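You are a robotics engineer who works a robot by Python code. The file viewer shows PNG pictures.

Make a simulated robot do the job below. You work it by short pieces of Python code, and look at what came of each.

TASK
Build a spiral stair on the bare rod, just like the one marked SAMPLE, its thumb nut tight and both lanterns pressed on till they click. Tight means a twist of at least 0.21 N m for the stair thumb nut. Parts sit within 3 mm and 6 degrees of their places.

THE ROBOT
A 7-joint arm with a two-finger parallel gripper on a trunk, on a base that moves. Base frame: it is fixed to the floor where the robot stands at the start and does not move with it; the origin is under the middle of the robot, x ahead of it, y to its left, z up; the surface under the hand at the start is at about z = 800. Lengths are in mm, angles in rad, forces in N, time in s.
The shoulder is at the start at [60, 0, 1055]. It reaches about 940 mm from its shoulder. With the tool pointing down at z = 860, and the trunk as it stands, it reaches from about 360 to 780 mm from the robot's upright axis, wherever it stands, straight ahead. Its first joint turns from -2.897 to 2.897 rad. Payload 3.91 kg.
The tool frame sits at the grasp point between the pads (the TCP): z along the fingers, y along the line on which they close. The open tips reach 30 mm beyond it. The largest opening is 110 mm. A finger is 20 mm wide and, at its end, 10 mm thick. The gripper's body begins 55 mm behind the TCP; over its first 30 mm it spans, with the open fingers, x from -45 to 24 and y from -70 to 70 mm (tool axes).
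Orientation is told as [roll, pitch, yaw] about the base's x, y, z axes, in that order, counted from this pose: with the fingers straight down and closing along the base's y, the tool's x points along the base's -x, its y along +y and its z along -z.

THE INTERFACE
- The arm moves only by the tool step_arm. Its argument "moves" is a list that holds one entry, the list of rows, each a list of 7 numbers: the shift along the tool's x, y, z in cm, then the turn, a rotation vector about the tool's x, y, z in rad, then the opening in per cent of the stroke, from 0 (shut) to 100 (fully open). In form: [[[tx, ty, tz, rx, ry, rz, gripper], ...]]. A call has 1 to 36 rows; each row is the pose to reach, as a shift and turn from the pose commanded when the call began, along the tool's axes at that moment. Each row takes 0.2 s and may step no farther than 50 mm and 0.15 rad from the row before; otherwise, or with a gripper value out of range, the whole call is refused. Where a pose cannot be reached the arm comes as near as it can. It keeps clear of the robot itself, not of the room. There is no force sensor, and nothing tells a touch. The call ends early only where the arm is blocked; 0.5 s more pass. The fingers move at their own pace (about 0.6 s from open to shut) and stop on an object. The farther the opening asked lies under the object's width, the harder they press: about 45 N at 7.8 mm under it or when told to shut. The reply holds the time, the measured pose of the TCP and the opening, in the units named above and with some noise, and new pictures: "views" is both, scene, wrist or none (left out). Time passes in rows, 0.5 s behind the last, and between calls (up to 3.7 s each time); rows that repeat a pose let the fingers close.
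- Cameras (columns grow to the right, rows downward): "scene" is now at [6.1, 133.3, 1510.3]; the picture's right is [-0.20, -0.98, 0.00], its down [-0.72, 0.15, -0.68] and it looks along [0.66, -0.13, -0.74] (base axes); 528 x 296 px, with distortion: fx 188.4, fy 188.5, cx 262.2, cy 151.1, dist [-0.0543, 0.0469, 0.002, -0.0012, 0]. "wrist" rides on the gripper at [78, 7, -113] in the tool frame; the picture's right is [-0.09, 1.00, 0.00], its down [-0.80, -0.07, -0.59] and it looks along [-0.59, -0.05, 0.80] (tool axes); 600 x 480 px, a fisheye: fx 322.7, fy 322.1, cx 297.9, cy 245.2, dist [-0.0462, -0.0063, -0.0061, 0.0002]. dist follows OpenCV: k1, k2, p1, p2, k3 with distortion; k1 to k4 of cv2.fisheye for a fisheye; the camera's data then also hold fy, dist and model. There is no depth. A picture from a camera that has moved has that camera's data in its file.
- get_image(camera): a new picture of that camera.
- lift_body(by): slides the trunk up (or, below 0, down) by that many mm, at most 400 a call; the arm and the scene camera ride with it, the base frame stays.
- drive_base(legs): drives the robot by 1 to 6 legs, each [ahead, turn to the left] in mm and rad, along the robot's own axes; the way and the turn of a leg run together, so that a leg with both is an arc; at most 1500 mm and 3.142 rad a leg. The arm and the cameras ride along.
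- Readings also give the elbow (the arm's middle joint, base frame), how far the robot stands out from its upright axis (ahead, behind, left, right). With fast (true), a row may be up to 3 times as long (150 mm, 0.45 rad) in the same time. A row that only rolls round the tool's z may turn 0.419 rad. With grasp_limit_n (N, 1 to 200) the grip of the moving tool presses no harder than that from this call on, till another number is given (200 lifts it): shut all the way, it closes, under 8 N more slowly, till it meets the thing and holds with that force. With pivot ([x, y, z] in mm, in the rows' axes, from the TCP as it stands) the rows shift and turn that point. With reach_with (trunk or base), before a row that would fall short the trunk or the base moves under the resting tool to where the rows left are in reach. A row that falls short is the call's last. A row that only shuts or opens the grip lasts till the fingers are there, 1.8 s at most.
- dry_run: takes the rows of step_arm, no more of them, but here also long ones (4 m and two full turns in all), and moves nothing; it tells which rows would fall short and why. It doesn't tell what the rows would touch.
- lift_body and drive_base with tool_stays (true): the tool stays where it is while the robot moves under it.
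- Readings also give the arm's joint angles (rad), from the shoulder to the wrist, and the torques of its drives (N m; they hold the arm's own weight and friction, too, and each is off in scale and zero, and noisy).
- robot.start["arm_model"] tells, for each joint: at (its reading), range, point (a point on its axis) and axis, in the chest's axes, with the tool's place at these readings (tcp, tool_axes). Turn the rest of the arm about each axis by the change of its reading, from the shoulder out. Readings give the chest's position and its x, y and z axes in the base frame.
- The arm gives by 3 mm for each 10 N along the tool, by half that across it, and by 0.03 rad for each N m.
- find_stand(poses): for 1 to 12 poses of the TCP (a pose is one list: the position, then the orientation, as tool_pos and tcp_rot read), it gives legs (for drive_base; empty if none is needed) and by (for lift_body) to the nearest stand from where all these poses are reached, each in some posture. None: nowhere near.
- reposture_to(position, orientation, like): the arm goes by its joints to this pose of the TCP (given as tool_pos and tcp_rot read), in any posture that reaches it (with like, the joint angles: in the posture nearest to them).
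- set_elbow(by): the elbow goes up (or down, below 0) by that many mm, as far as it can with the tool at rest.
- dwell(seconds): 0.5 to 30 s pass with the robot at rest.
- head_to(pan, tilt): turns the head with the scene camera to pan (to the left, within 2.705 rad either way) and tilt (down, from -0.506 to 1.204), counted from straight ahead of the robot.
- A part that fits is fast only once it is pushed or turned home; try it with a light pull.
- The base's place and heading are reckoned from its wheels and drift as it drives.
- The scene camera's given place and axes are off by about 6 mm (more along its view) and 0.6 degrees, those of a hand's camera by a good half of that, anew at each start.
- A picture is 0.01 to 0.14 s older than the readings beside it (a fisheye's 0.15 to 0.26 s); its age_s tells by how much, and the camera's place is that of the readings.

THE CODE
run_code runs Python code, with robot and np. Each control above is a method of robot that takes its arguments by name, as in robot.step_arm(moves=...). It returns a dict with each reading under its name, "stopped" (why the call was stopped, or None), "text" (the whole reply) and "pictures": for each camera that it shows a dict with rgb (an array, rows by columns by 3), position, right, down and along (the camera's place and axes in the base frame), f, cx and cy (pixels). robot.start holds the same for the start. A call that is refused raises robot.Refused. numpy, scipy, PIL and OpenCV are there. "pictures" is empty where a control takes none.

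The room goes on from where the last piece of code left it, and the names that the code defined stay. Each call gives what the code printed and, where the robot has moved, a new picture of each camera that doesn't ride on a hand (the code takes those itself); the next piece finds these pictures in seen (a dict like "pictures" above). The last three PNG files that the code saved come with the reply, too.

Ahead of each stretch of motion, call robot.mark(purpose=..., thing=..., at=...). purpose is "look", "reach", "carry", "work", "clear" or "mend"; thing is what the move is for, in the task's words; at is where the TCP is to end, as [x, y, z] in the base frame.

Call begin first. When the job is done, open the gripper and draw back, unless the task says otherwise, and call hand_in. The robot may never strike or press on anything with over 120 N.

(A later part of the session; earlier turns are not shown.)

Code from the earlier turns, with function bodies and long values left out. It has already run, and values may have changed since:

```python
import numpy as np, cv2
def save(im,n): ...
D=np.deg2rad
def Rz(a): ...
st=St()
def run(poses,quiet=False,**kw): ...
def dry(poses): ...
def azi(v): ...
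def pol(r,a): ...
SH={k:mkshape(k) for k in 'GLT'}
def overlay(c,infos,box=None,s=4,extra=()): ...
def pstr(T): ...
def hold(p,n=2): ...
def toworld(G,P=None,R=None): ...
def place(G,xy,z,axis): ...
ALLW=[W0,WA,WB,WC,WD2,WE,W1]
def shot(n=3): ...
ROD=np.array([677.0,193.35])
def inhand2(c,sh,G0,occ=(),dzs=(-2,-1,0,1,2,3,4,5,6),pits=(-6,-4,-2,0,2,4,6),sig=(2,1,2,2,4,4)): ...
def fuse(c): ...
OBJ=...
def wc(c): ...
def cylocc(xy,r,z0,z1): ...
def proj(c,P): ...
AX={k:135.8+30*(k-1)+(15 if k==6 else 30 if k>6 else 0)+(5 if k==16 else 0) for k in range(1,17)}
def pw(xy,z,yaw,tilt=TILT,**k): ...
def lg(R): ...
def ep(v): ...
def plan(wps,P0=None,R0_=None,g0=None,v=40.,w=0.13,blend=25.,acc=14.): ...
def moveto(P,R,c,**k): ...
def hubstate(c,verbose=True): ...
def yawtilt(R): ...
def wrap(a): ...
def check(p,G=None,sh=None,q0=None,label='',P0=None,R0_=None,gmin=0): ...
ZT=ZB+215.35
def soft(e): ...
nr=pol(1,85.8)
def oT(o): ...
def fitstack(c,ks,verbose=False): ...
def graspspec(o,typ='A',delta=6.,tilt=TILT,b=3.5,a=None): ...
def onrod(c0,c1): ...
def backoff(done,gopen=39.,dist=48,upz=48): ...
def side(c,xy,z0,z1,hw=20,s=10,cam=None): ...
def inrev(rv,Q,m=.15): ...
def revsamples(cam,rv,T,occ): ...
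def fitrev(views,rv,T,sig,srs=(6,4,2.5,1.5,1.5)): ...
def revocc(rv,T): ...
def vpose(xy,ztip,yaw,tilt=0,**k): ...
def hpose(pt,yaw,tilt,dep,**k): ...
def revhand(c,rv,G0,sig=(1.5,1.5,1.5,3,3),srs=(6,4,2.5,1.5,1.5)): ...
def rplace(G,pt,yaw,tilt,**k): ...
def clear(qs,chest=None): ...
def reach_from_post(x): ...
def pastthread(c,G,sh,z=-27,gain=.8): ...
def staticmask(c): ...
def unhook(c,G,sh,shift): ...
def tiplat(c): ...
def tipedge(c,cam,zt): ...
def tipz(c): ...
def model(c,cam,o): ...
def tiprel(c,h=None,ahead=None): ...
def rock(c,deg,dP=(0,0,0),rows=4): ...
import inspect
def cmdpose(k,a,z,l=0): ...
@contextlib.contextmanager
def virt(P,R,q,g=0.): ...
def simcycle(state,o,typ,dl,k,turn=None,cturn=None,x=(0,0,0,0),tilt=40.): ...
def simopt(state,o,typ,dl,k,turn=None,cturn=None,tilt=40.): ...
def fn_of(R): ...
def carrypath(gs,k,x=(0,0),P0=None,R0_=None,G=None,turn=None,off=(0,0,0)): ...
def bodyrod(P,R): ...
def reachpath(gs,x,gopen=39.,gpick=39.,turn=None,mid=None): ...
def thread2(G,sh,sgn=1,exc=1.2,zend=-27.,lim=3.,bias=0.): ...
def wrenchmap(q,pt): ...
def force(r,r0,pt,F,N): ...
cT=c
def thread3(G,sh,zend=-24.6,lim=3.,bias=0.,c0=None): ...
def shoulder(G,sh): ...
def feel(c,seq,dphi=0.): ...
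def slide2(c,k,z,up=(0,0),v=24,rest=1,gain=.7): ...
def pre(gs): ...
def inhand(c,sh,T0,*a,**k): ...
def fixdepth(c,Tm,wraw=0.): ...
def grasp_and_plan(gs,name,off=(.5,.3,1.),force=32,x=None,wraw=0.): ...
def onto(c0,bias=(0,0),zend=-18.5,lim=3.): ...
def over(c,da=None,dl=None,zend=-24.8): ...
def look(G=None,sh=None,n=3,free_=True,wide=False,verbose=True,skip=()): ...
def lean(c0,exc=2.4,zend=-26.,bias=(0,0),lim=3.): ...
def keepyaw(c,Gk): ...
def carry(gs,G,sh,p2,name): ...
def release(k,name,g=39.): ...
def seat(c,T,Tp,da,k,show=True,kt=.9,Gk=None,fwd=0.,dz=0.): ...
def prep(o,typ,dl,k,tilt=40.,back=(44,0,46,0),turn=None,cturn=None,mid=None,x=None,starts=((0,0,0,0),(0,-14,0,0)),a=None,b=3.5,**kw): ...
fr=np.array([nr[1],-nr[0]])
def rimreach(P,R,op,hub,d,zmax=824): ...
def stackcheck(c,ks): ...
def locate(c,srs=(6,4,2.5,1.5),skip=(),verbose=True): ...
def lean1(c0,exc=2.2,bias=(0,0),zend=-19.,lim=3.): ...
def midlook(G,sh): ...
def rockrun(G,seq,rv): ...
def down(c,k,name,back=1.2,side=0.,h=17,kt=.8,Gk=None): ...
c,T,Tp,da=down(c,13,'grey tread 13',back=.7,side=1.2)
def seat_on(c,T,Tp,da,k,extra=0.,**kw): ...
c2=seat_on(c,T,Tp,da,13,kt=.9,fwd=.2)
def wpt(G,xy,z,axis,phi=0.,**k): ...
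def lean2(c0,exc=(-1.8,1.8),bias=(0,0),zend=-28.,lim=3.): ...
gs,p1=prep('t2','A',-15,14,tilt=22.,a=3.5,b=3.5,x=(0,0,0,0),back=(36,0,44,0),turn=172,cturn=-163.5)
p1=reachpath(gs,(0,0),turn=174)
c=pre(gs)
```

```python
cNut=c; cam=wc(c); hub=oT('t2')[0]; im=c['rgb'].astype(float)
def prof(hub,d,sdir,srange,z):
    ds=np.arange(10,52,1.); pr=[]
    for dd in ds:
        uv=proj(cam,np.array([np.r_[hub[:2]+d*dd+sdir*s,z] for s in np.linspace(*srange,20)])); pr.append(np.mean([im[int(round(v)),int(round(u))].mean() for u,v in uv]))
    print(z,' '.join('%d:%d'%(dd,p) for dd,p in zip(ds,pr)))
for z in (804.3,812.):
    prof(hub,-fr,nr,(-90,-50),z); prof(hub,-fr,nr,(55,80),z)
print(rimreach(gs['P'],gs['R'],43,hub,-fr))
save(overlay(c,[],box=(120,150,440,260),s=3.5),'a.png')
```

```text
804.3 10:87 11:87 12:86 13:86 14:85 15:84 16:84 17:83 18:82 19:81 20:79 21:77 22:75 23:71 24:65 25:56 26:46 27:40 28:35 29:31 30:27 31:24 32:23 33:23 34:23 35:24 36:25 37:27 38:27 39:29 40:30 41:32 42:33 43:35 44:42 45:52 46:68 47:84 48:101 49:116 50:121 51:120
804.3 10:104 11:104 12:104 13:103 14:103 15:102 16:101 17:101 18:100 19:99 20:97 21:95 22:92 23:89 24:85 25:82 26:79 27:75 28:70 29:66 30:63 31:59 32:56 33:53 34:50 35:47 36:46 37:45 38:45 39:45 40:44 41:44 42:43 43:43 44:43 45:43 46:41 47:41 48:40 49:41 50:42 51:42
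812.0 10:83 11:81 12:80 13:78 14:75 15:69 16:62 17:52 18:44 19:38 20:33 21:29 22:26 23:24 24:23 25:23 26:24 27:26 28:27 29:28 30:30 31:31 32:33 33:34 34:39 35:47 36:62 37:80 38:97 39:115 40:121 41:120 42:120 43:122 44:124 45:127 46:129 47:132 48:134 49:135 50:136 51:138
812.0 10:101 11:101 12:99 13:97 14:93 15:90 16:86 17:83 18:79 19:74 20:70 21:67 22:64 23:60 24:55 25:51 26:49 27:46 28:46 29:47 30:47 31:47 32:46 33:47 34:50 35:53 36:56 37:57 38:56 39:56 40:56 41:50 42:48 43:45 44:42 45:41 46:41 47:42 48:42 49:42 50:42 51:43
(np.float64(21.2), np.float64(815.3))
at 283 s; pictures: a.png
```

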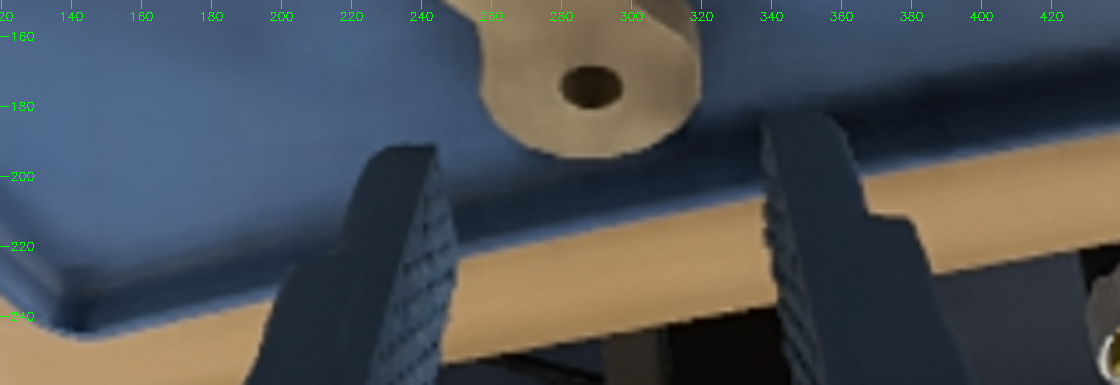

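```python
gs['b']=3.6
G,sh,p2=grasp_and_plan(gs,'beige tread 14',off=(.6,.5,-.2),wraw=.8)
c,G=carry(gs,G,sh,p2,'beige tread 14'); Gfree=G
ii=stackcheck(c,[13,12,11,6,5])
```

```text
t 282.5 dp [-3.99 -0.01 -0.54 -0.03 -0.01  0.01] sd [0.16 0.12 0.27] t2:209/0.16 splate:12/0.24  
t2 seen P [338.26 -81.9  804.36] axis 359.23 up [0.02 0.01] map [338.19 -81.89 804.28 359.26] 0.17 0.96 true-cmd [-3.68  0.19 -0.63]
opening 30.4
in hand [ 7.17  0.19 33.25] moved [-0.38 -0.1   1.65 -0.15  0.35  0.22] fit 0.2 0.97
depth by floor 2.69, by map 4.55 -> 0.72
b [ 4.25 -1.01  2.45] [ 6.84  0.15 33.89]
carry 28 rows; end q [-0.09  0.56  0.42  1.44 -0.57  0.87  0.7 ] max step 0.20 ik err 0.3 limit margin 0.29 (j4) {}
     fing-rod . . . . . . . . . . . . . . . . . . . . 93 76 58 38 25 21 17 13
     fing-tray -11 -3 17 36 47 57 67 77 87 98 . . . . . . . . . . . . . . . . . .
     held-rod . . . . . . . . . . . . . . . . . . . . 91 75 57 33 19 18 15 12
     held-tray -11 -6 14 33 44 54 64 75 85 95 . . . . . . . . . . . . . . . . . .
every row is in reach
t 290.9 pos [ 666.9  194.5 1075.1] err [-0.6 -0.5 -0. ] rot err [-0.01 -0.33  0.29] open 30.4 stopped None
   q [-0.101, 0.552, 0.401, 1.452, -0.553, 0.855, 0.684] tau [0.31, -14.06, 2.63, -6.42, -0.15, -0.39, -0.12] chest [-0.1, -0.3, 1054.3]
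in hand [ 6.91  0.14 34.06] moved [ 0.63 -0.21  0.42 -0.05  0.19  0.14] fit 0.15 0.92
t 290.9 dp [ 0.46  1.04  0.26 -0.04  0.01  0.01] sd [0.49 0.35 0.4 ] t13:196/0.18 plate:32/0.62 table:237/0.22  
hub: ahead -0.39 (sd 0.46) left 0.16 (sd 0.32) z 1041.42 (tip +4.7) axis 196.24 up [-3.04  2.49] true-cmd [0.06 0.65 0.14]
tau [0.31, -14.06, 2.63, -6.42, -0.15, -0.39, -0.12] raw shift 0.8900179668576899
s13 P [675.95 193.56 965.19] axis 164.71 up [-1.45  3.16] shift of seen part [-0.13 -0.15 -0.68] 156 0.97 [0.15 0.22 0.37]
s12 P [675.81 193.59 952.48] axis 134.88 up [0.57 3.59] shift of seen part [ 0.33 -0.13 -1.24] 96 0.96 [0.18 0.51 0.81]
s11 P [676.14 193.73 942.04] axis 106.09 up [-1.04  2.47] shift of seen part [-0.25 -0.22  0.01] 77 0.86 [0.13 0.47 0.8 ]
s6 P [676.02 193.85 881.66] axis 300.83 up [-0.51  0.02] shift of seen part [ 0.66 -0.07  0.32] 149 1.0 [0.57 0.32 1.23]
s5 P [675.75 193.93 870.14] axis 256.41 up [-0.9  -1.06] shift of seen part [ 0.3  -0.25  0.73] 95 0.99 [0.29 0.56 1.45]
at 291 s; pictures: scene, h.png, a.png
```

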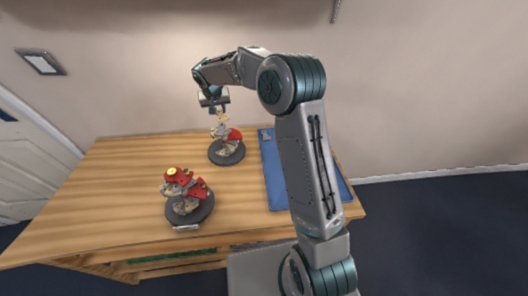

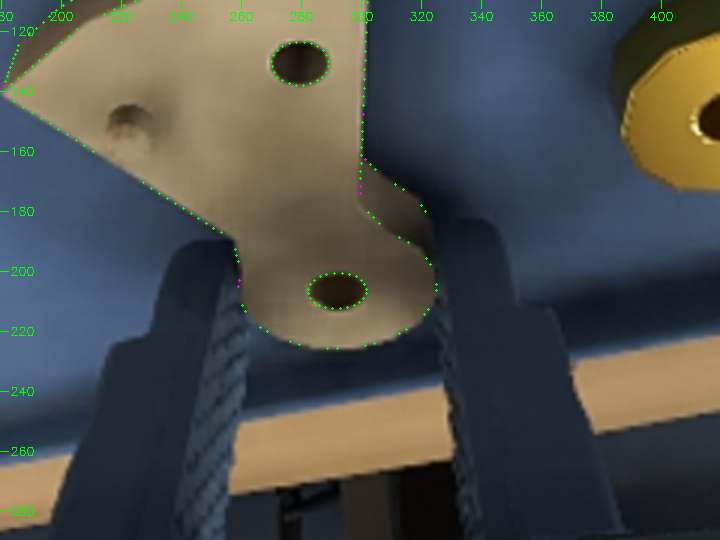

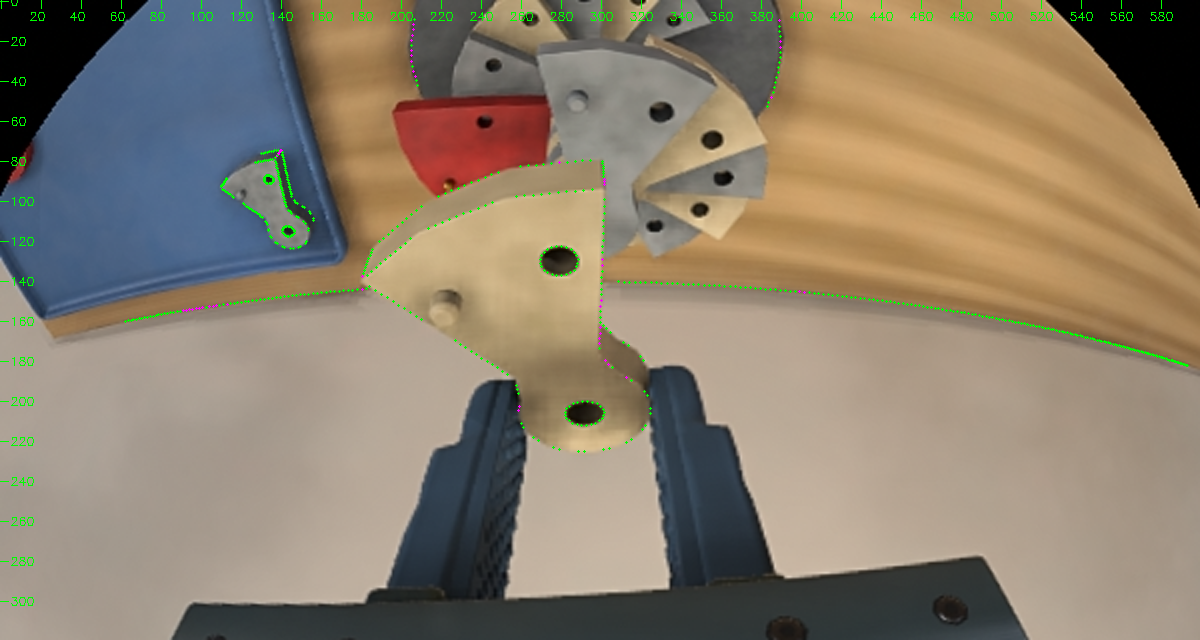

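```python
st.Gref=None; c=look(G,sh,5); G=c['held'][0]; hubstate(c); Gfree=G
c,G,ok=lean2(c,exc=(-1.9,1.7),bias=(.2,0))
```

```text
in hand [ 7.31  0.2  33.25] moved [ 0.62 -0.24  0.61  0.01  0.    0.01] fit 0.15 0.94
t 290.9 dp [ 0.56  0.95  0.13 -0.04  0.01  0.01] sd [0.49 0.35 0.4 ] t13:196/0.17 plate:32/0.65 table:236/0.23  
hub: ahead -0.98 (sd 0.47) left 0.17 (sd 0.33) z 1041.86 (tip +5.1) axis 196.25 up [-3.04  2.49] true-cmd [0.17 0.56 0.01]
hub: ahead 0.76 (sd 0.43) left -0.12 (sd 0.28) z 1011.21 (tip -25.5) axis 196.26 up [-3.22  2.5 ] true-cmd [ 2.26 -0.93  2.68]
h 25.21 vs 25.92 lat (np.float64(0.11636734750739214), np.float64(3.9275881611575825))
force (array([ 4.1, -1.9,  2.9]), array([-0.29,  0.21, -0.07, -0.24, -0.3 ,  0.56,  0.08]))
passed
at 293 s; pictures: scene, t.png
```

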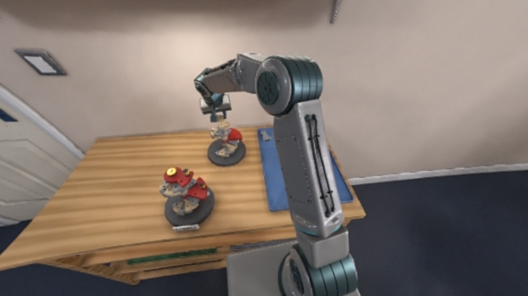

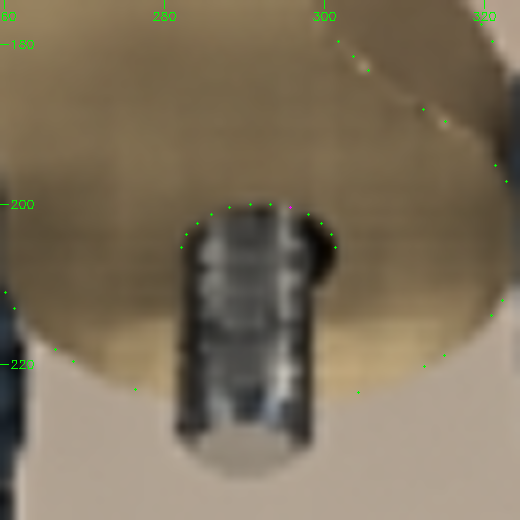

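```python
c,T,Tp,da=down(c,14,'beige tread 14',back=-2.0,side=-1.4,h=13,kt=.9); G=c['held'][0]
F3,N3=fn_of(st.R); print(force(st.last,st.r0,T[0],F3,N3)[:2],tiplat(c))
```

```text
slide 5 rows; end q [-0.1   0.63  0.4   1.48 -0.6   0.8   0.75] max step 0.02 ik err 0.0 limit margin 1.08 (j4) {}
     fing-rod 10 10 10 10 10
     fing-stack 25 20 13 11 11
in hand [ 7.25  0.18 33.33] moved [ 0.06 -0.08  0.17  0.04  0.07  0.05] fit 0.19 0.94
t 294.0 dp [ 0.47  0.67  0.61 -0.03  0.02 -0.03] sd [0.39 0.25 0.26] t13:196/0.18 plate:49/0.28 table:229/0.23  
tau [-0.85, -14.11, 3.26, -6.36, -0.14, -0.31, -0.04]
hub: ahead -0.21 (sd 0.36) left -0.24 (sd 0.23) z 988.89 (tip -47.8) axis 195.88 up [-1.17  2.77] true-cmd [-0.04  0.37  0.06]
s13 P [675.82 193.85 965.61] axis 164.56 up [-1.77  3.07] dz 0.23 dang -1.24 132 0.93
s12 P [675.58 193.79 953.64] axis 134.85 up [-0.66  3.68] dz 0.26 dang -0.95 114 0.96
s11 P [676.12 194.   941.69] axis 105.97 up [-1.36  2.32] dz 0.31 dang 0.17 76 0.96
peg-hole: turn -2.39 deg, radial 0.20, gap 11.3 nominal turn -0.08 peg base z -1.24
(array([ 0.7, -1.3, -0.2]), array([-0.26,  0.02, -0.17, -0.04, -0.21,  0.18,  0.07])) (np.float64(-0.23949309289360737), np.float64(3.930820443760531))
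at 294 s; pictures: scene, a.png
```

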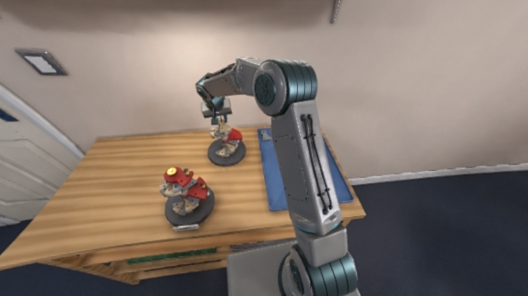

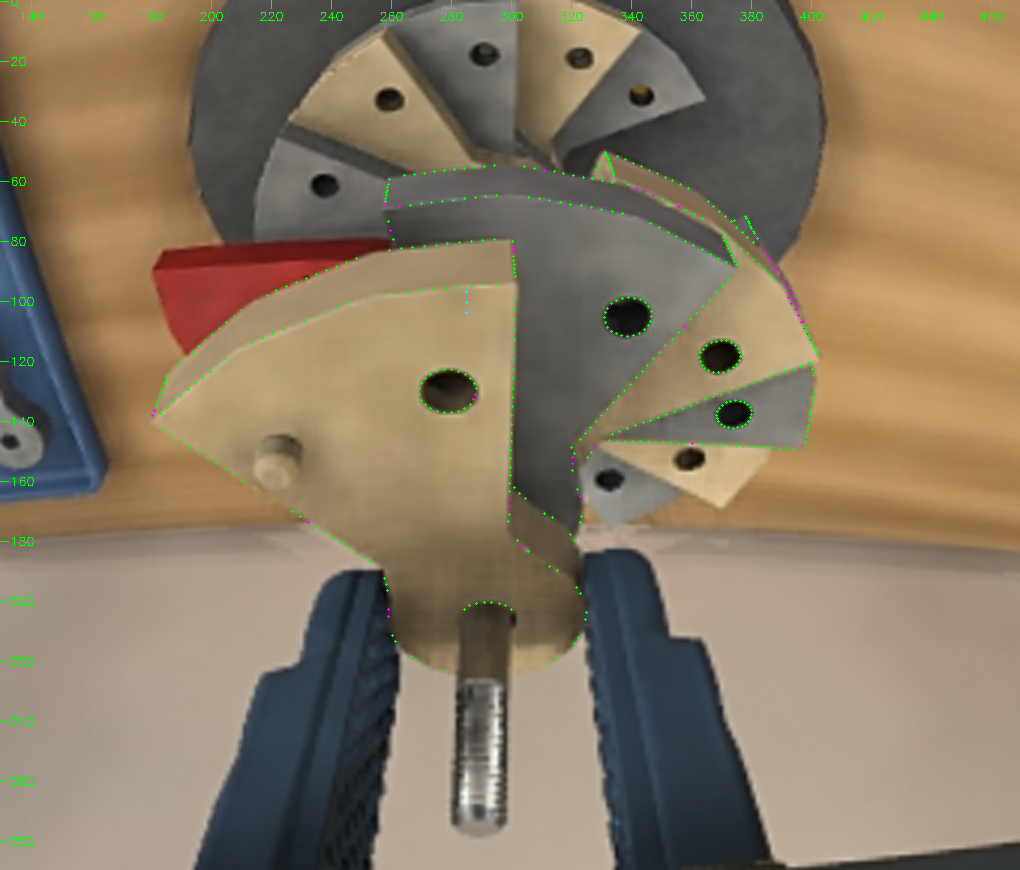

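```python
c2=seat_on(c,T,Tp,da,14,kt=.9,extra=-.1)
if c2['good']: c3=release(14,'beige tread 14')
```

```text
s13 P [675.43 194.06 965.93] axis 165.14 up [-2.12  2.88] dz 0.55 dang 0.83 139 0.95
seated (b 2.1) P [675.53 193.81 978.71] axis 194.56 up [-1.66  2.9 ] gap at hub 0.78, hole-peg [ 0.54 -0.4   1.15] moved in hand [-0.02  0.05 -0.04  0.02  0.01 -0.06] 0.96 tau [-0.56, -13.26, 2.75, -5.62, -0.09, -0.27, -0.03]
good
t 295.8 dp [ 0.49  0.79 -0.9  -0.06  0.03 -0.01] sd [0.36 0.08 0.24] t13:196/0.19 plate:50/0.28 plate:22/0.15 table:217/0.15  
s14 P [675.79 193.77 978.19] axis 194.80 up [-2.64  1.79] 196 0.97 dz 0.81
s13 P [675.71 194.04 965.97] axis 165.13 up [-1.98  2.74] dz 0.59 dang -0.67 138 0.93
s12 P [675.6  193.71 954.27] axis 134.82 up [-1.68  3.18] dz 0.89 dang -0.98 116 0.95
hole-peg [ 0.52 -0.59 -0.3 ]
at 296 s; pictures: scene, a.png, b.png
```

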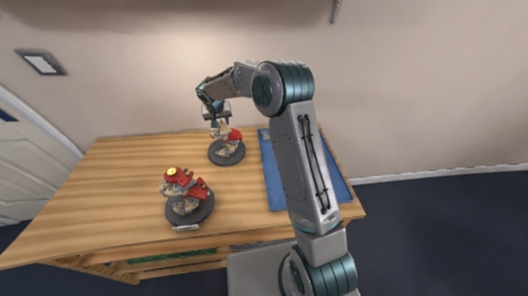

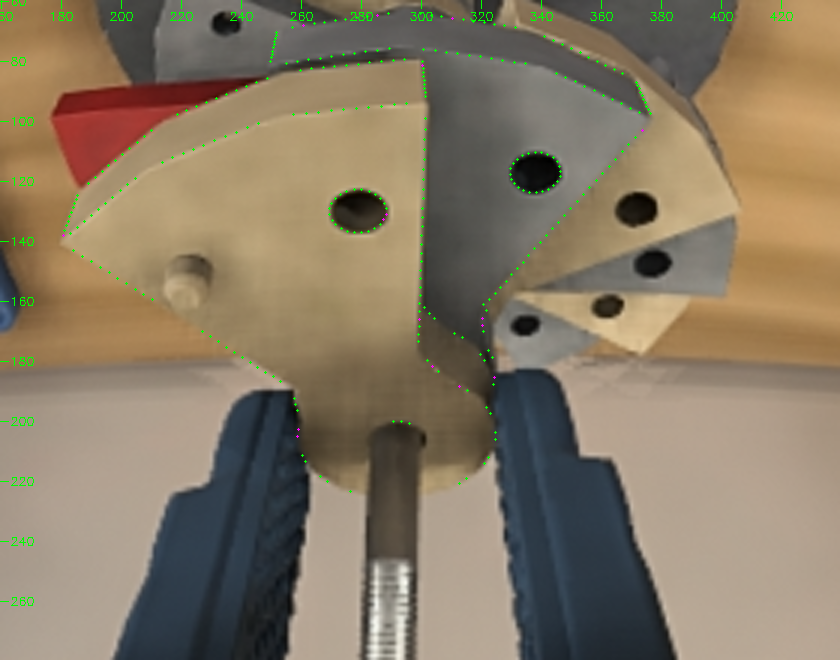

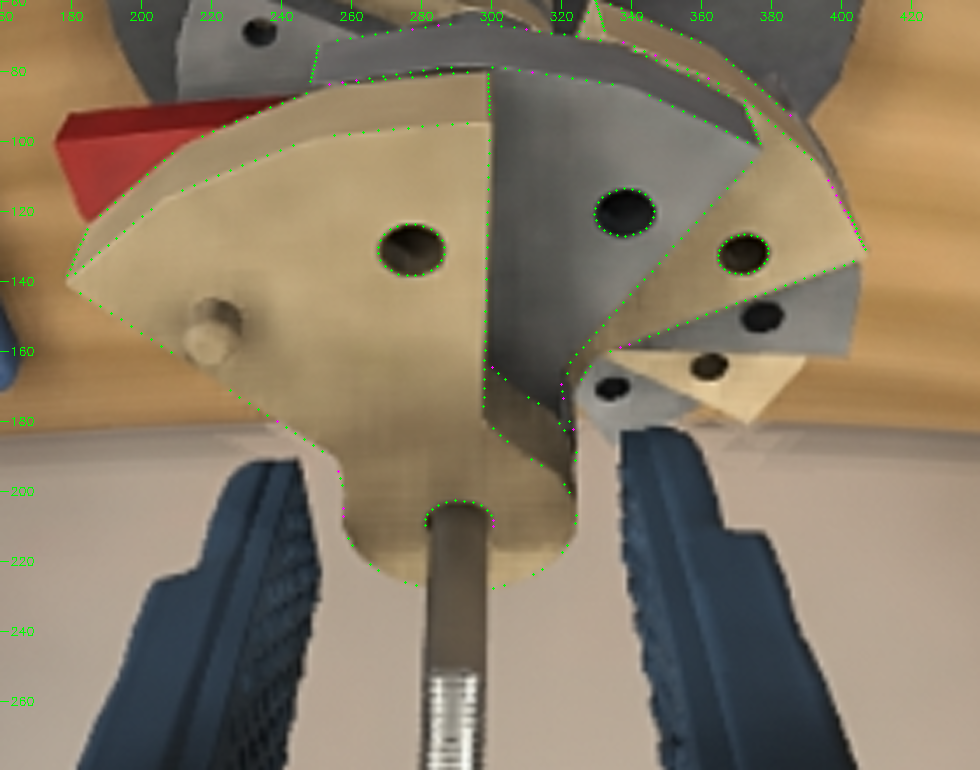

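```python
gs=graspspec('t13','A',-18,22.,3.5,3.5); gs.update(k=15,cturn=None,x=np.zeros(4),gpick=33.,shift=np.r_[-.4*nr,0])
y0,t0=yawtilt(st.R); cor=st.P+st.R@[10,0,30]
w=[pw(cor[:2]-pol(16,y0),ZT+24,y0,t0,b=30,v=30,g=39),pw(ROD+[22,-85],ZT+14,y0-3,22,b=55,g=36),dict(P=gs['P']+[0,0,55],R=gs['R'],b=34,g=33.),dict(P=gs['P']+[0,0,17],v=16)]
p1=[(st.P,st.R,39.)]+plan(w,g0=39.); q1=check(p1,label='reach'); dry(p1)
hub=oT('t13')[0]; print('left',rimreach(gs['P']+gs['shift'],gs['R'],36.3,hub,nr,zmax=818),'far',rimreach(gs['P'],gs['R'],36.3,hub,fr,zmax=818))
g4=graspspec('t1','B',-18,40.); print('as t1:',rimreach(g4['P']+gs['shift'],g4['R'],36.3,oT('t1')[0],nr,zmax=818),(hub-oT('t1')[0])[:2]@nr)
```

```text
reach 17 rows; end q [ 0.2   1.    0.32  1.28 -0.56  0.56  0.49] max step 0.07 ik err 0.2 limit margin 1.06 (j2) {}
     fing-rod 15 16 16 17 17 19 20 45 67 87 . . . . . . .
     fing-stack 4 4 6 18 44 59 61 63 71 79 72 73 85 98 . . .
     fing-tray . . . . . . . . . . . 86 58 39 24 9 2
every row is in reach
left (np.float64(29.1), np.float64(815.7)) far (np.float64(16.5), np.float64(815.3))
as t1: (np.float64(29.1), np.float64(815.5)) -0.2876742420611858
at 296 s; pictures: scene
```

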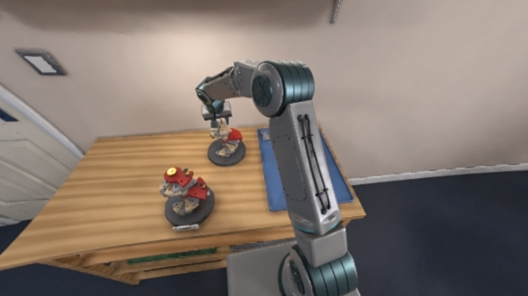

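```python
robot.mark(purpose='reach',thing='grey tread 15',at=gs['P'].tolist()); run(p1[1:])
c=pre(gs)
```

```text
t 299.6 pos [766.9 -20.1 856.7] err [ 0.3 -0.9  0.4] rot err [-0.07 -0.17  0.3 ] open 37.0 stopped None
   q [0.19, 0.995, 0.305, 1.281, -0.538, 0.555, 0.464] tau [-0.03, -17.21, 3.22, -5.91, -0.03, -0.27, -0.09] chest [0.5, -0.6, 1055.3]
t 299.6 dp [ 0.76 -1.8  -2.06  0.05 -0.   -0.03] sd [0.11 0.08 0.13] t13:209/0.20 plate:34/0.19 table:87/0.36  
P [772.16 -19.98 804.16] axis 190.63 up [-0.04 -0.01] 0.17 0.97 true-cmd [ 0.89 -2.15 -1.75] [-6.9 22.1] [-7.2 22. ]
at 300 s; pictures: scene, g.png
```

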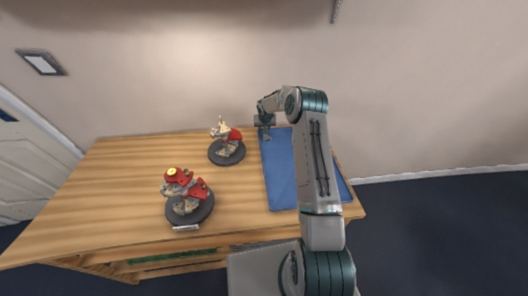

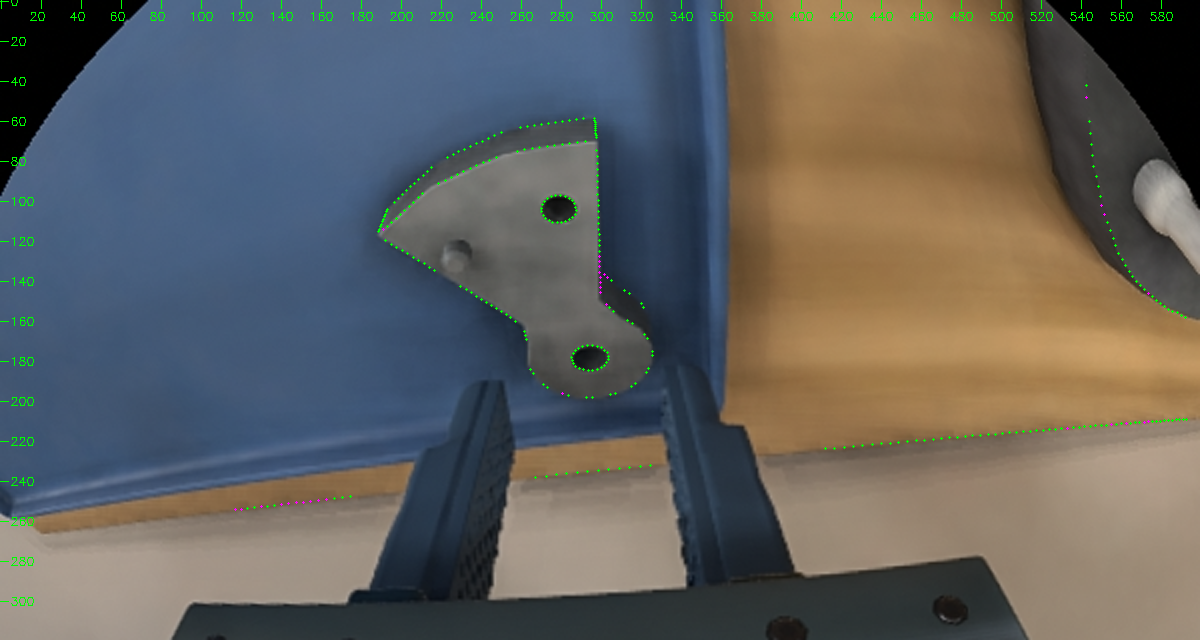

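```python
gs['b']=3.7; gs['shift']=np.r_[0*nr,0]; PHI=np.array([-2.6,2.6])
G,sh,p2=grasp_and_plan(gs,'grey tread 15',off=(0,.8,0),wraw=1.); st.Gref=None
c,G=carry(gs,G,sh,p2,'grey tread 15'); Gfree=G
ii=stackcheck(c,[14,13,12,6,7])
```

```text
t 299.6 dp [ 0.77 -1.77 -2.08  0.01  0.01 -0.02] sd [0.11 0.08 0.13] t13:209/0.21 plate:34/0.21 table:87/0.36  
t13 seen P [772.17 -19.97 804.15] axis 190.65 up [-0.04 -0.01] map [772.03 -19.84 804.28 190.81] 0.18 0.98 true-cmd [ 0.9  -2.12 -1.76]
opening 30.4
in hand [ 9.41  0.25 33.59] moved [ 1.45 -0.73  0.59 -0.23  0.25  1.11] fit 0.15 0.98
depth by floor 1.59, by map 1.24 -> 0.00
b [ 1.87 -0.4   3.14] [ 9.4   0.24 33.62]
carry 14 rows; end q [ 0.15  0.59  0.67  1.47 -0.51  0.79  0.17] max step 0.06 ik err 0.2 limit margin 1.05 (j2) {}
     fing-rod . . . . . . 92 72 54 32 21 20 17 13
     fing-tray -11 -2 20 50 81 . . . . . . . . .
     held-rod . . . . . . . 88 64 39 19 17 15 12
     held-tray -11 -6 16 46 77 . . . . . . . . .
every row is in reach
t 304.4 pos [ 668.5  192.6 1075.9] err [-1.8  0.4  0.2] rot err [0.21 0.02 0.06] open 30.4 stopped None
   q [0.138, 0.586, 0.654, 1.477, -0.49, 0.784, 0.159] tau [0.17, -13.33, 4.82, -6.25, -0.03, -0.59, -0.13] chest [0.1, 0.4, 1055.5]
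in hand [ 9.42  0.22 33.46] moved [ 0.07 -0.01  0.14  0.19 -0.05 -0.19] fit 0.14 0.98
t 304.4 dp [-0.08  1.26  0.54  0.01  0.01  0.  ] sd [0.74 0.48 0.72] plate:17/0.23 table:235/0.18 table:36/0.08  
hub: ahead -0.56 (sd 0.81) left 0.89 (sd 0.32) z 1042.05 (tip +5.3) axis 225.67 up [-3.6   1.15] true-cmd [-0.85  1.27  0.68]
tau [0.17, -13.33, 4.82, -6.25, -0.03, -0.59, -0.13] raw shift None
s14 P [675.31 192.82 978.25] axis 194.49 up [-2.56  2.25] shift of seen part [-0.53 -0.59  0.18] 164 0.96 [0.13 0.17 0.27]
s13 P [674.55 192.86 967.1 ] axis 165.56 up [-0.98  2.83] shift of seen part [-1.14 -1.46  1.93] 114 0.98 [0.17 0.45 0.71]
s12 P [675.38 193.19 954.18] axis 135.10 up [-2.02  3.02] shift of seen part [-0.46 -0.67 -0.14] 77 1.0 [0.11 0.65 0.93]
s6 P [675.59 193.27 881.83] axis 300.75 up [-0.31  0.5 ] shift of seen part [ 0.21 -0.52  0.98] 150 0.99 [0.36 0.34 1.08]
s7 P [675.75 193.39 893.62] axis 345.44 up [0.49 1.21] shift of seen part [-0.22 -0.31 -0.58] 44 0.98 [1.01 0.47 1.48]
at 304 s; pictures: scene, h.png, a.png
```

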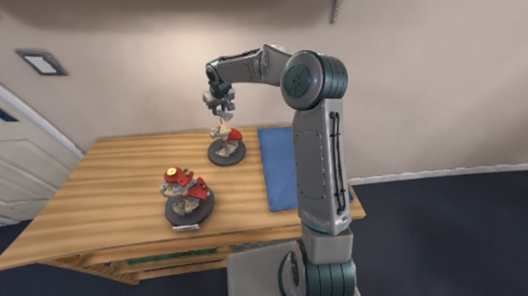

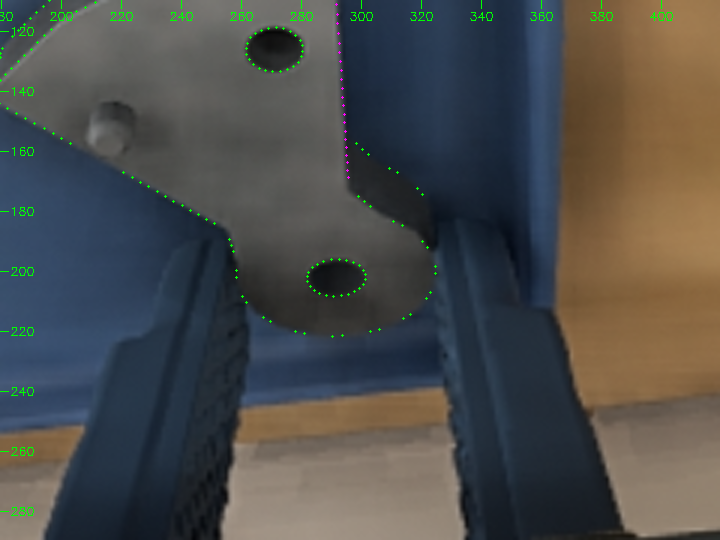

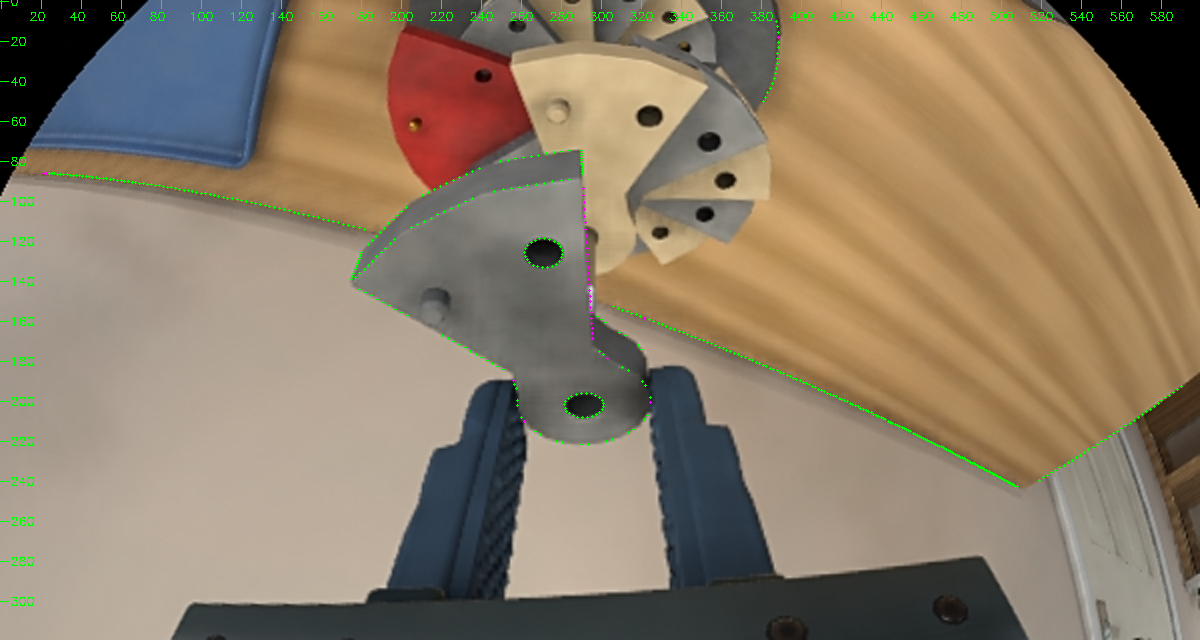

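```python
st.land=('s14','s12','s6')
def look(G=None,sh=None,n=3,free_=True,wide=False,verbose=True,skip=()):
    c=shot(n); c['free']=free_
    if G is not None:
        T0=toworld(G,*fuse(c)); occ=[cylocc(ROD,6.,T0[0][2]+13,ZT+2.5)] if np.linalg.norm(T0[0][:2]-ROD)<8 and T0[0][2]+13<ZT else []
        if wide: G,i=inhand2(c,sh,G,occ=occ,dzs=(-1,0,1,2,3,4,5),pits=(-4,-2,0,2,4))
        else: G,i=inhand(c,sh,G,srs=(4,3,2,1.5),occ=occ)
        if i['inl']<.75 and not wide: G,i=inhand2(c,sh,G,occ=occ)
        c['held']=(G,sh); c['hi']=i
        if verbose: print('in hand',G[0].round(2),'moved',i['x'].round(2),'fit',i['mad'],i['inl'])
    locate(c,verbose=verbose,skip=tuple(skip)+tuple(o for o in OBJ if 'lev' in OBJ[o] and o not in st.land)); return c
c=look(G,sh,5); G=c['held'][0]; T,f,n=hubstate(c)
```

```text
in hand [ 9.42  0.22 33.46] moved [ 0.  0.  0.  0. -0. -0.] fit 0.14 0.98
t 304.4 dp [2.25 1.97 0.46 0.01 0.19 0.03] sd [0.26 0.14 0.46] plate:16/0.24 table:236/0.28 table:36/0.05 s14:163/0.55 BAD ['s6', 's12']
hub: ahead 1.72 (sd 0.27) left 0.47 (sd 0.12) z 1041.96 (tip +5.2) axis 225.68 up [-3.42  1.15] true-cmd [1.48 1.98 0.6 ]
at 304 s; pictures: none, as the robot has not moved
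```

```python
def bres(cam,b,x=None):
    P,R=oT(b['o']) if x is None else (x[:3],Rz(D(x[3])))
    return ((proj(cam,b['X']@R.T+P)-b['e'])*b['nn']).sum(1)
def binfo(c):
    cam=wc(c); out=[]
    for b in c['B']:
        P,R=oT(b['o']); out.append(dict(uv=proj(cam,b['X']@R.T+P),ok=np.abs(bres(cam,b))<.7))
    return out
OBJ['s6']['x']=np.array([675.9,193.95,881.8,300.75]); OBJ['s6']['up']=np.array([-.45,.05])
c=look(G,sh,5); G=c['held'][0]; T,f,n=hubstate(c)
save(overlay(c,[c['hi']]+binfo(c),box=(150,0,450,240),s=3.5),'a.png')
```

```text
in hand [ 9.41  0.22 33.47] moved [-0.01  0.   -0.01  0.    0.01  0.  ] fit 0.14 0.98
t 304.4 dp [ 0.4   1.89  0.56 -0.    0.05 -0.  ] sd [0.14 0.1  0.26] plate:17/0.29 table:235/0.20 table:36/0.06 s6:148/0.26 s12:78/0.16 s14:166/0.14  
hub: ahead 0.14 (sd 0.15) left 1.22 (sd 0.08) z 1042.07 (tip +5.3) axis 225.66 up [-3.57  1.16] true-cmd [-0.37  1.9   0.71]
at 304 s; pictures: a.png
```

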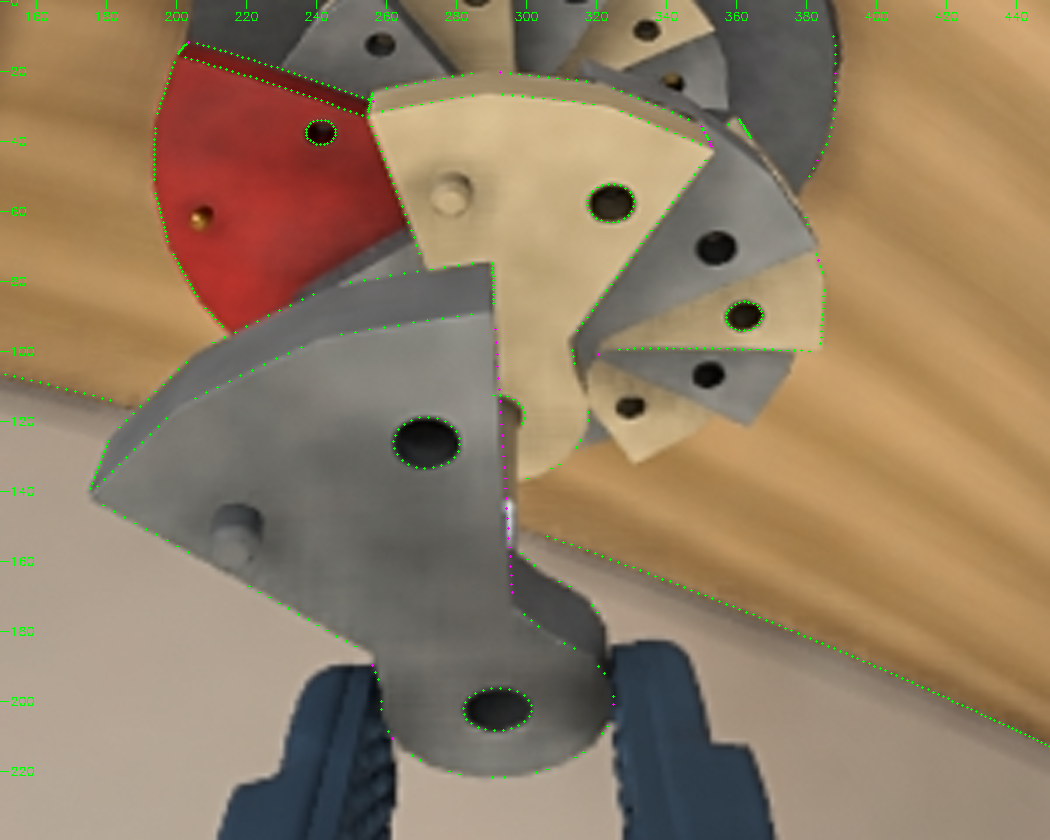

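```python
c,G,ok=lean2(c,exc=(-1.8,2.0),bias=(0,-.3))
if ok:
    c,T,Tp,da=down(c,15,'grey tread 15',back=-1.4,side=-1.2,h=10,kt=.9); G=c['held'][0]
    F3,N3=fn_of(st.R); print(force(st.last,st.r0,T[0],F3,N3)[:2],tiplat(c))
```

```text
hub: ahead -0.56 (sd 0.14) left 0.07 (sd 0.06) z 1011.22 (tip -25.5) axis 225.60 up [-3.77  1.17] true-cmd [1.13 1.13 3.21]
h 26.13 vs 25.91 lat (np.float64(0.3784020259981867), np.float64(3.6476325069462003))
force (array([ 1.1, -1.9,  1.5]), array([-0.31,  0.03, -0.2 , -0.17, -0.17,  0.36,  0.08]))
passed
slide 4 rows; end q [ 0.13  0.65  0.64  1.5  -0.54  0.74  0.19] max step 0.02 ik err 0.0 limit margin 1.05 (j4) {}
     fing-rod 10 10 10 10
     fing-stack 16 12 9 9
in hand [ 9.41  0.23 33.55] moved [-0.03  0.02 -0.04  0.02  0.03  0.01] fit 0.16 0.98
t 307.3 dp [-0.27  1.33 -0.15 -0.06  0.04  0.03] sd [0.11 0.1  0.19] plate:25/0.30 table:170/0.18 table:29/0.08 s6:145/0.20 s12:76/0.16 s14:141/0.16  
tau [0.31, -12.47, 4.21, -6.1, -0.2, -0.95, -0.1]
hub: ahead 0.15 (sd 0.13) left -0.49 (sd 0.06) z 997.75 (tip -39.0) axis 226.14 up [-2.33  1.79] true-cmd [-0.31  1.44  0.62]
s14 P [675.75 193.31 978.05] axis 194.45 up [-2.45  2.93] dz 0.67 dang -1.35 141 0.96
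s13 P [675.34 193.9  965.99] axis 165.49 up [-1.2   2.06] dz 0.61 dang -0.31 118 0.99
s12 P [675.71 193.77 954.27] axis 134.85 up [-2.58  2.78] dz 0.89 dang -0.95 74 1.0
peg-hole: turn -2.78 deg, radial 0.71, gap 7.7 nominal turn -0.34 peg base z 0.08
(array([-1.8,  0.7,  1.9]), array([-0.09, -0.14, -0.14,  0.11, -0.04, -0.16,  0.03])) (np.float64(-0.0549833225201564), np.float64(3.606526988436989))
at 307 s; pictures: scene, t.png, a.png
```

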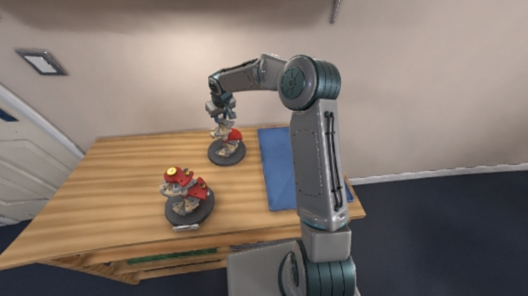

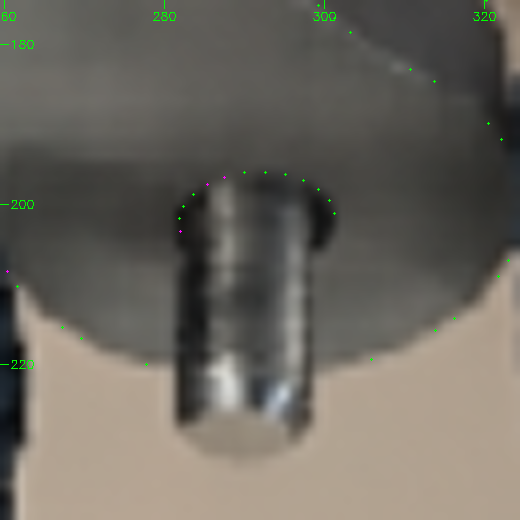

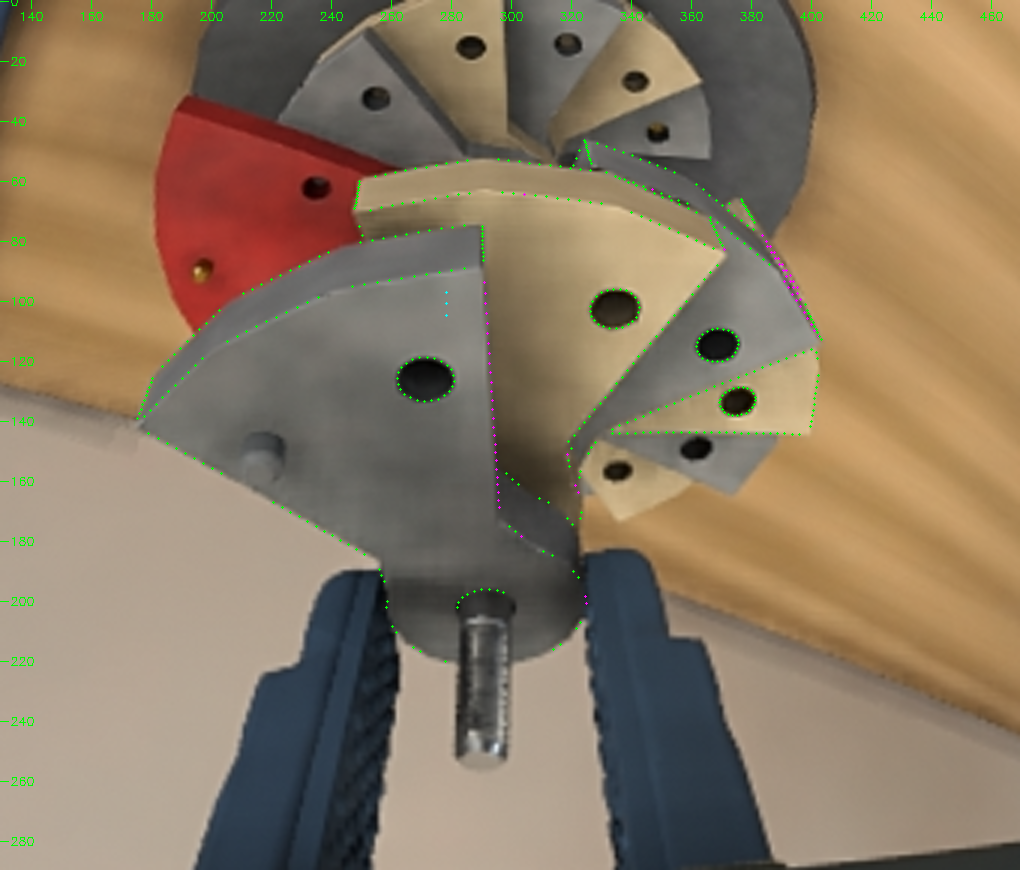

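```python
exec(inspect.getsource(seat).replace('min(9,h*.7)','min(9,h-.8)').replace('v=14,b=2','v=14,b=.6')) if False else None
def seat(c,T,Tp,da,k,show=True,kt=.9,Gk=None,fwd=0.,dz=0.):
    G,sh=c['held']; axp=azi(Tp[1][:,0])+AX[k]-AX[k-1]; ax=axp+np.clip(wrap(AX[k]-axp)*.4,-.3,.3); up=Tp[1][:2,2]*kt
    Rt=ep(np.r_[-up[1],up[0],0])@Rz(D(ax)); b=(G[1].T@(np.array([10,0,30.])-G[0]))[2]; gap=max(.1,.4-b)
    top=Tp[0]+Tp[1]@[0,0,12]; Pt=np.r_[ROD+.5*(top[:2]+up*6-ROD)-up*6,top[2]+gap+dz]
    R=Rt@G[1].T; w=moveto(Pt-R@G[0]+fwd*fn_of(R)[0],R,c); h=T[0][2]-Pt[2]
    run(hold([(w['P']+[0,0,z],w['R'],st.g) for z in (h-.6,min(5.,h-2),2.3,0)],1),quiet=True)
    c2=look(G,sh,4,free_=False,verbose=False)
    T2,f,n=hubstate(c2,False); i=c2['hi']; mv=np.r_[G[1].T@(c2['held'][0][0]-G[0]),np.rad2deg(lg(G[1].T@c2['held'][0][1]))]
    sv=dict(OBJ['s%d'%(k-1)]); fs=fitstack(c2,[k-1],True); OBJ['s%d'%(k-1)]=sv; Tq=fs[k-1][0] if k-1 in fs and fs[k-1][1]['n']>60 and fs[k-1][1]['inl']>.8 else Tp
    pg=Tq[0]+Tq[1]@np.r_[SH[OBJ['s%d'%(k-1)]['sh']]['peg'],12]; hl=T2[0]+T2[1]@np.r_[sh['holes'][1][0],0]
    print('seated (b %.1f)'%b,pstr(T2),'gap at hub %.2f, hole-peg'%(T2[0][2]-Tq[0][2]-12),(hl-pg).round(2),'moved in hand',mv.round(2),i['inl'],'tau',st.last['joint torques'])
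    if show: save(overlay(c2,[i]+[v[1] for v in fs.values()],box=(160,60,440,280),s=3),'a.png')
    OBJ['s%d'%k]=dict(sh=sh['kind'],x=np.r_[T2[0][:2],top[2]+.1,azi(T2[1][:,0])%360],tray=False,t0=st.last['t']+.1,t1=1e9,lev=k-1,up=np.rad2deg(Tp[1][:2,2]))
    c2['good']=(hl-pg)[2]<gap+2.5 and np.linalg.norm((hl-pg)[:2])<1.8 and abs(mv[4])<2.2 and abs(mv[3])<2; print('good' if c2['good'] else 'CHECK')
    return c2
st.land=('s12','s6')
c2=seat_on(c,T,Tp,da,15,kt=.8,extra=0.,fwd=-.3)
if c2['good']: c3=release(15,'grey tread 15')
```

```text
s14 P [676.14 194.   977.73] axis 195.10 up [-3.57  1.88] dz 0.35 dang 0.65 122 0.96
seated (b 3.1) P [675.93 193.96 990.74] axis 224.17 up [-2.    2.42] gap at hub 1.00, hole-peg [0.15 0.18 2.3 ] moved in hand [-0.02  0.02 -0.03 -0.05  0.01 -0.01] 0.98 tau [-0.04, -13.23, 4.28, -5.45, -0.13, -0.34, -0.01]
good
t 309.2 dp [ 0.31  1.29 -0.17 -0.07 -0.02 -0.01] sd [0.17 0.16 0.23] plate:32/0.27 table:165/0.17 table:26/0.09 s6:149/0.22 s12:75/0.20  
s15 P [675.88 193.64 990.13] axis 224.39 up [-2.81  0.6 ] 163 0.98 dz 0.75
s14 P [675.94 193.4  977.64] axis 194.63 up [-2.79  2.31] dz 0.26 dang -1.17 121 0.94
s13 P [675.4  193.94 965.78] axis 165.42 up [-1.12  2.29] dz 0.40 dang -0.38 118 0.94
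hole-peg [ 0.45 -0.08 -0.18]
at 309 s; pictures: scene, a.png, b.png
```

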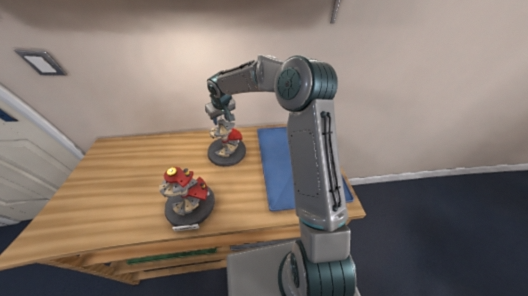

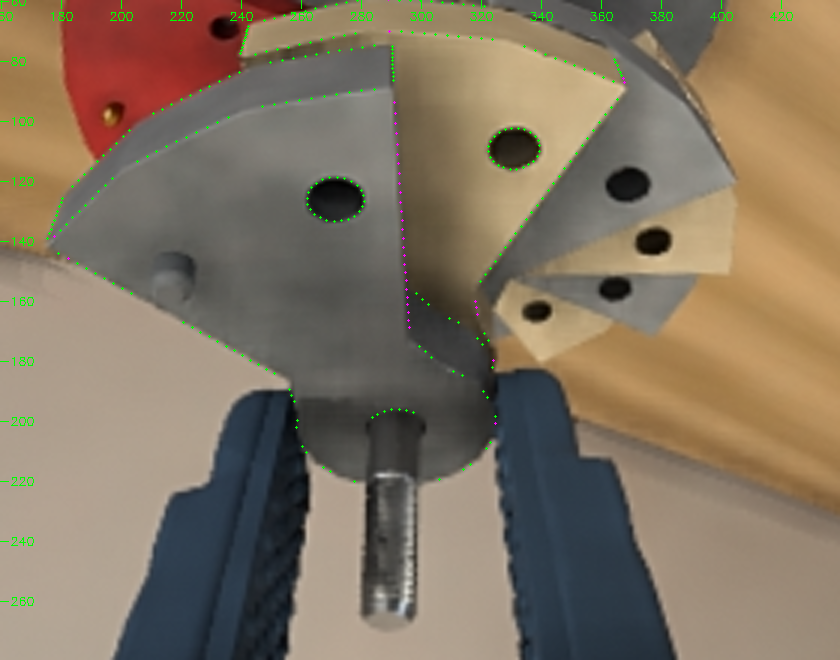

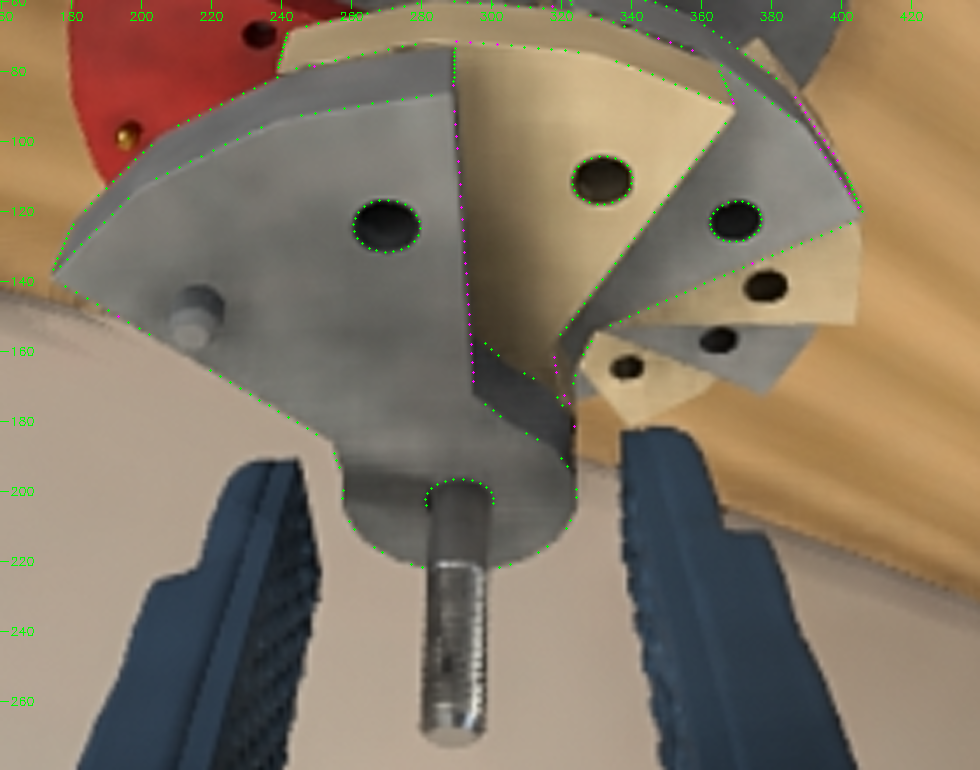

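```python
print({k:(v if not isinstance(v,np.ndarray) or v.size<12 else v.shape) for k,v in SH['T'].items()})
cT2=[cc for cc in ALLW if abs(cc['t']-166.4)<.1 and 'cov' in cc][-1]
save(overlay(cT,[],box=(330,25,570,165),s=5),'a.png'); save(overlay(cT2,[],box=(340,60,590,200),s=5),'b.png')
```

```text
{'kind': 'T', 'poly': (29, 2), 'holes': [(array([0., 0.]), 4.6), (array([ 43.22586056, -15.73292659]), 3.5)], 'peg': array([49.6928733 , 11.47250377]), 'Rh': 30, 'corners': [0, 5], 'ha': 20, 'lamp': array([49.6928733 , 11.47250377]), 'mask': (2000, 2000)}
at 309 s; pictures: a.png, b.png
```

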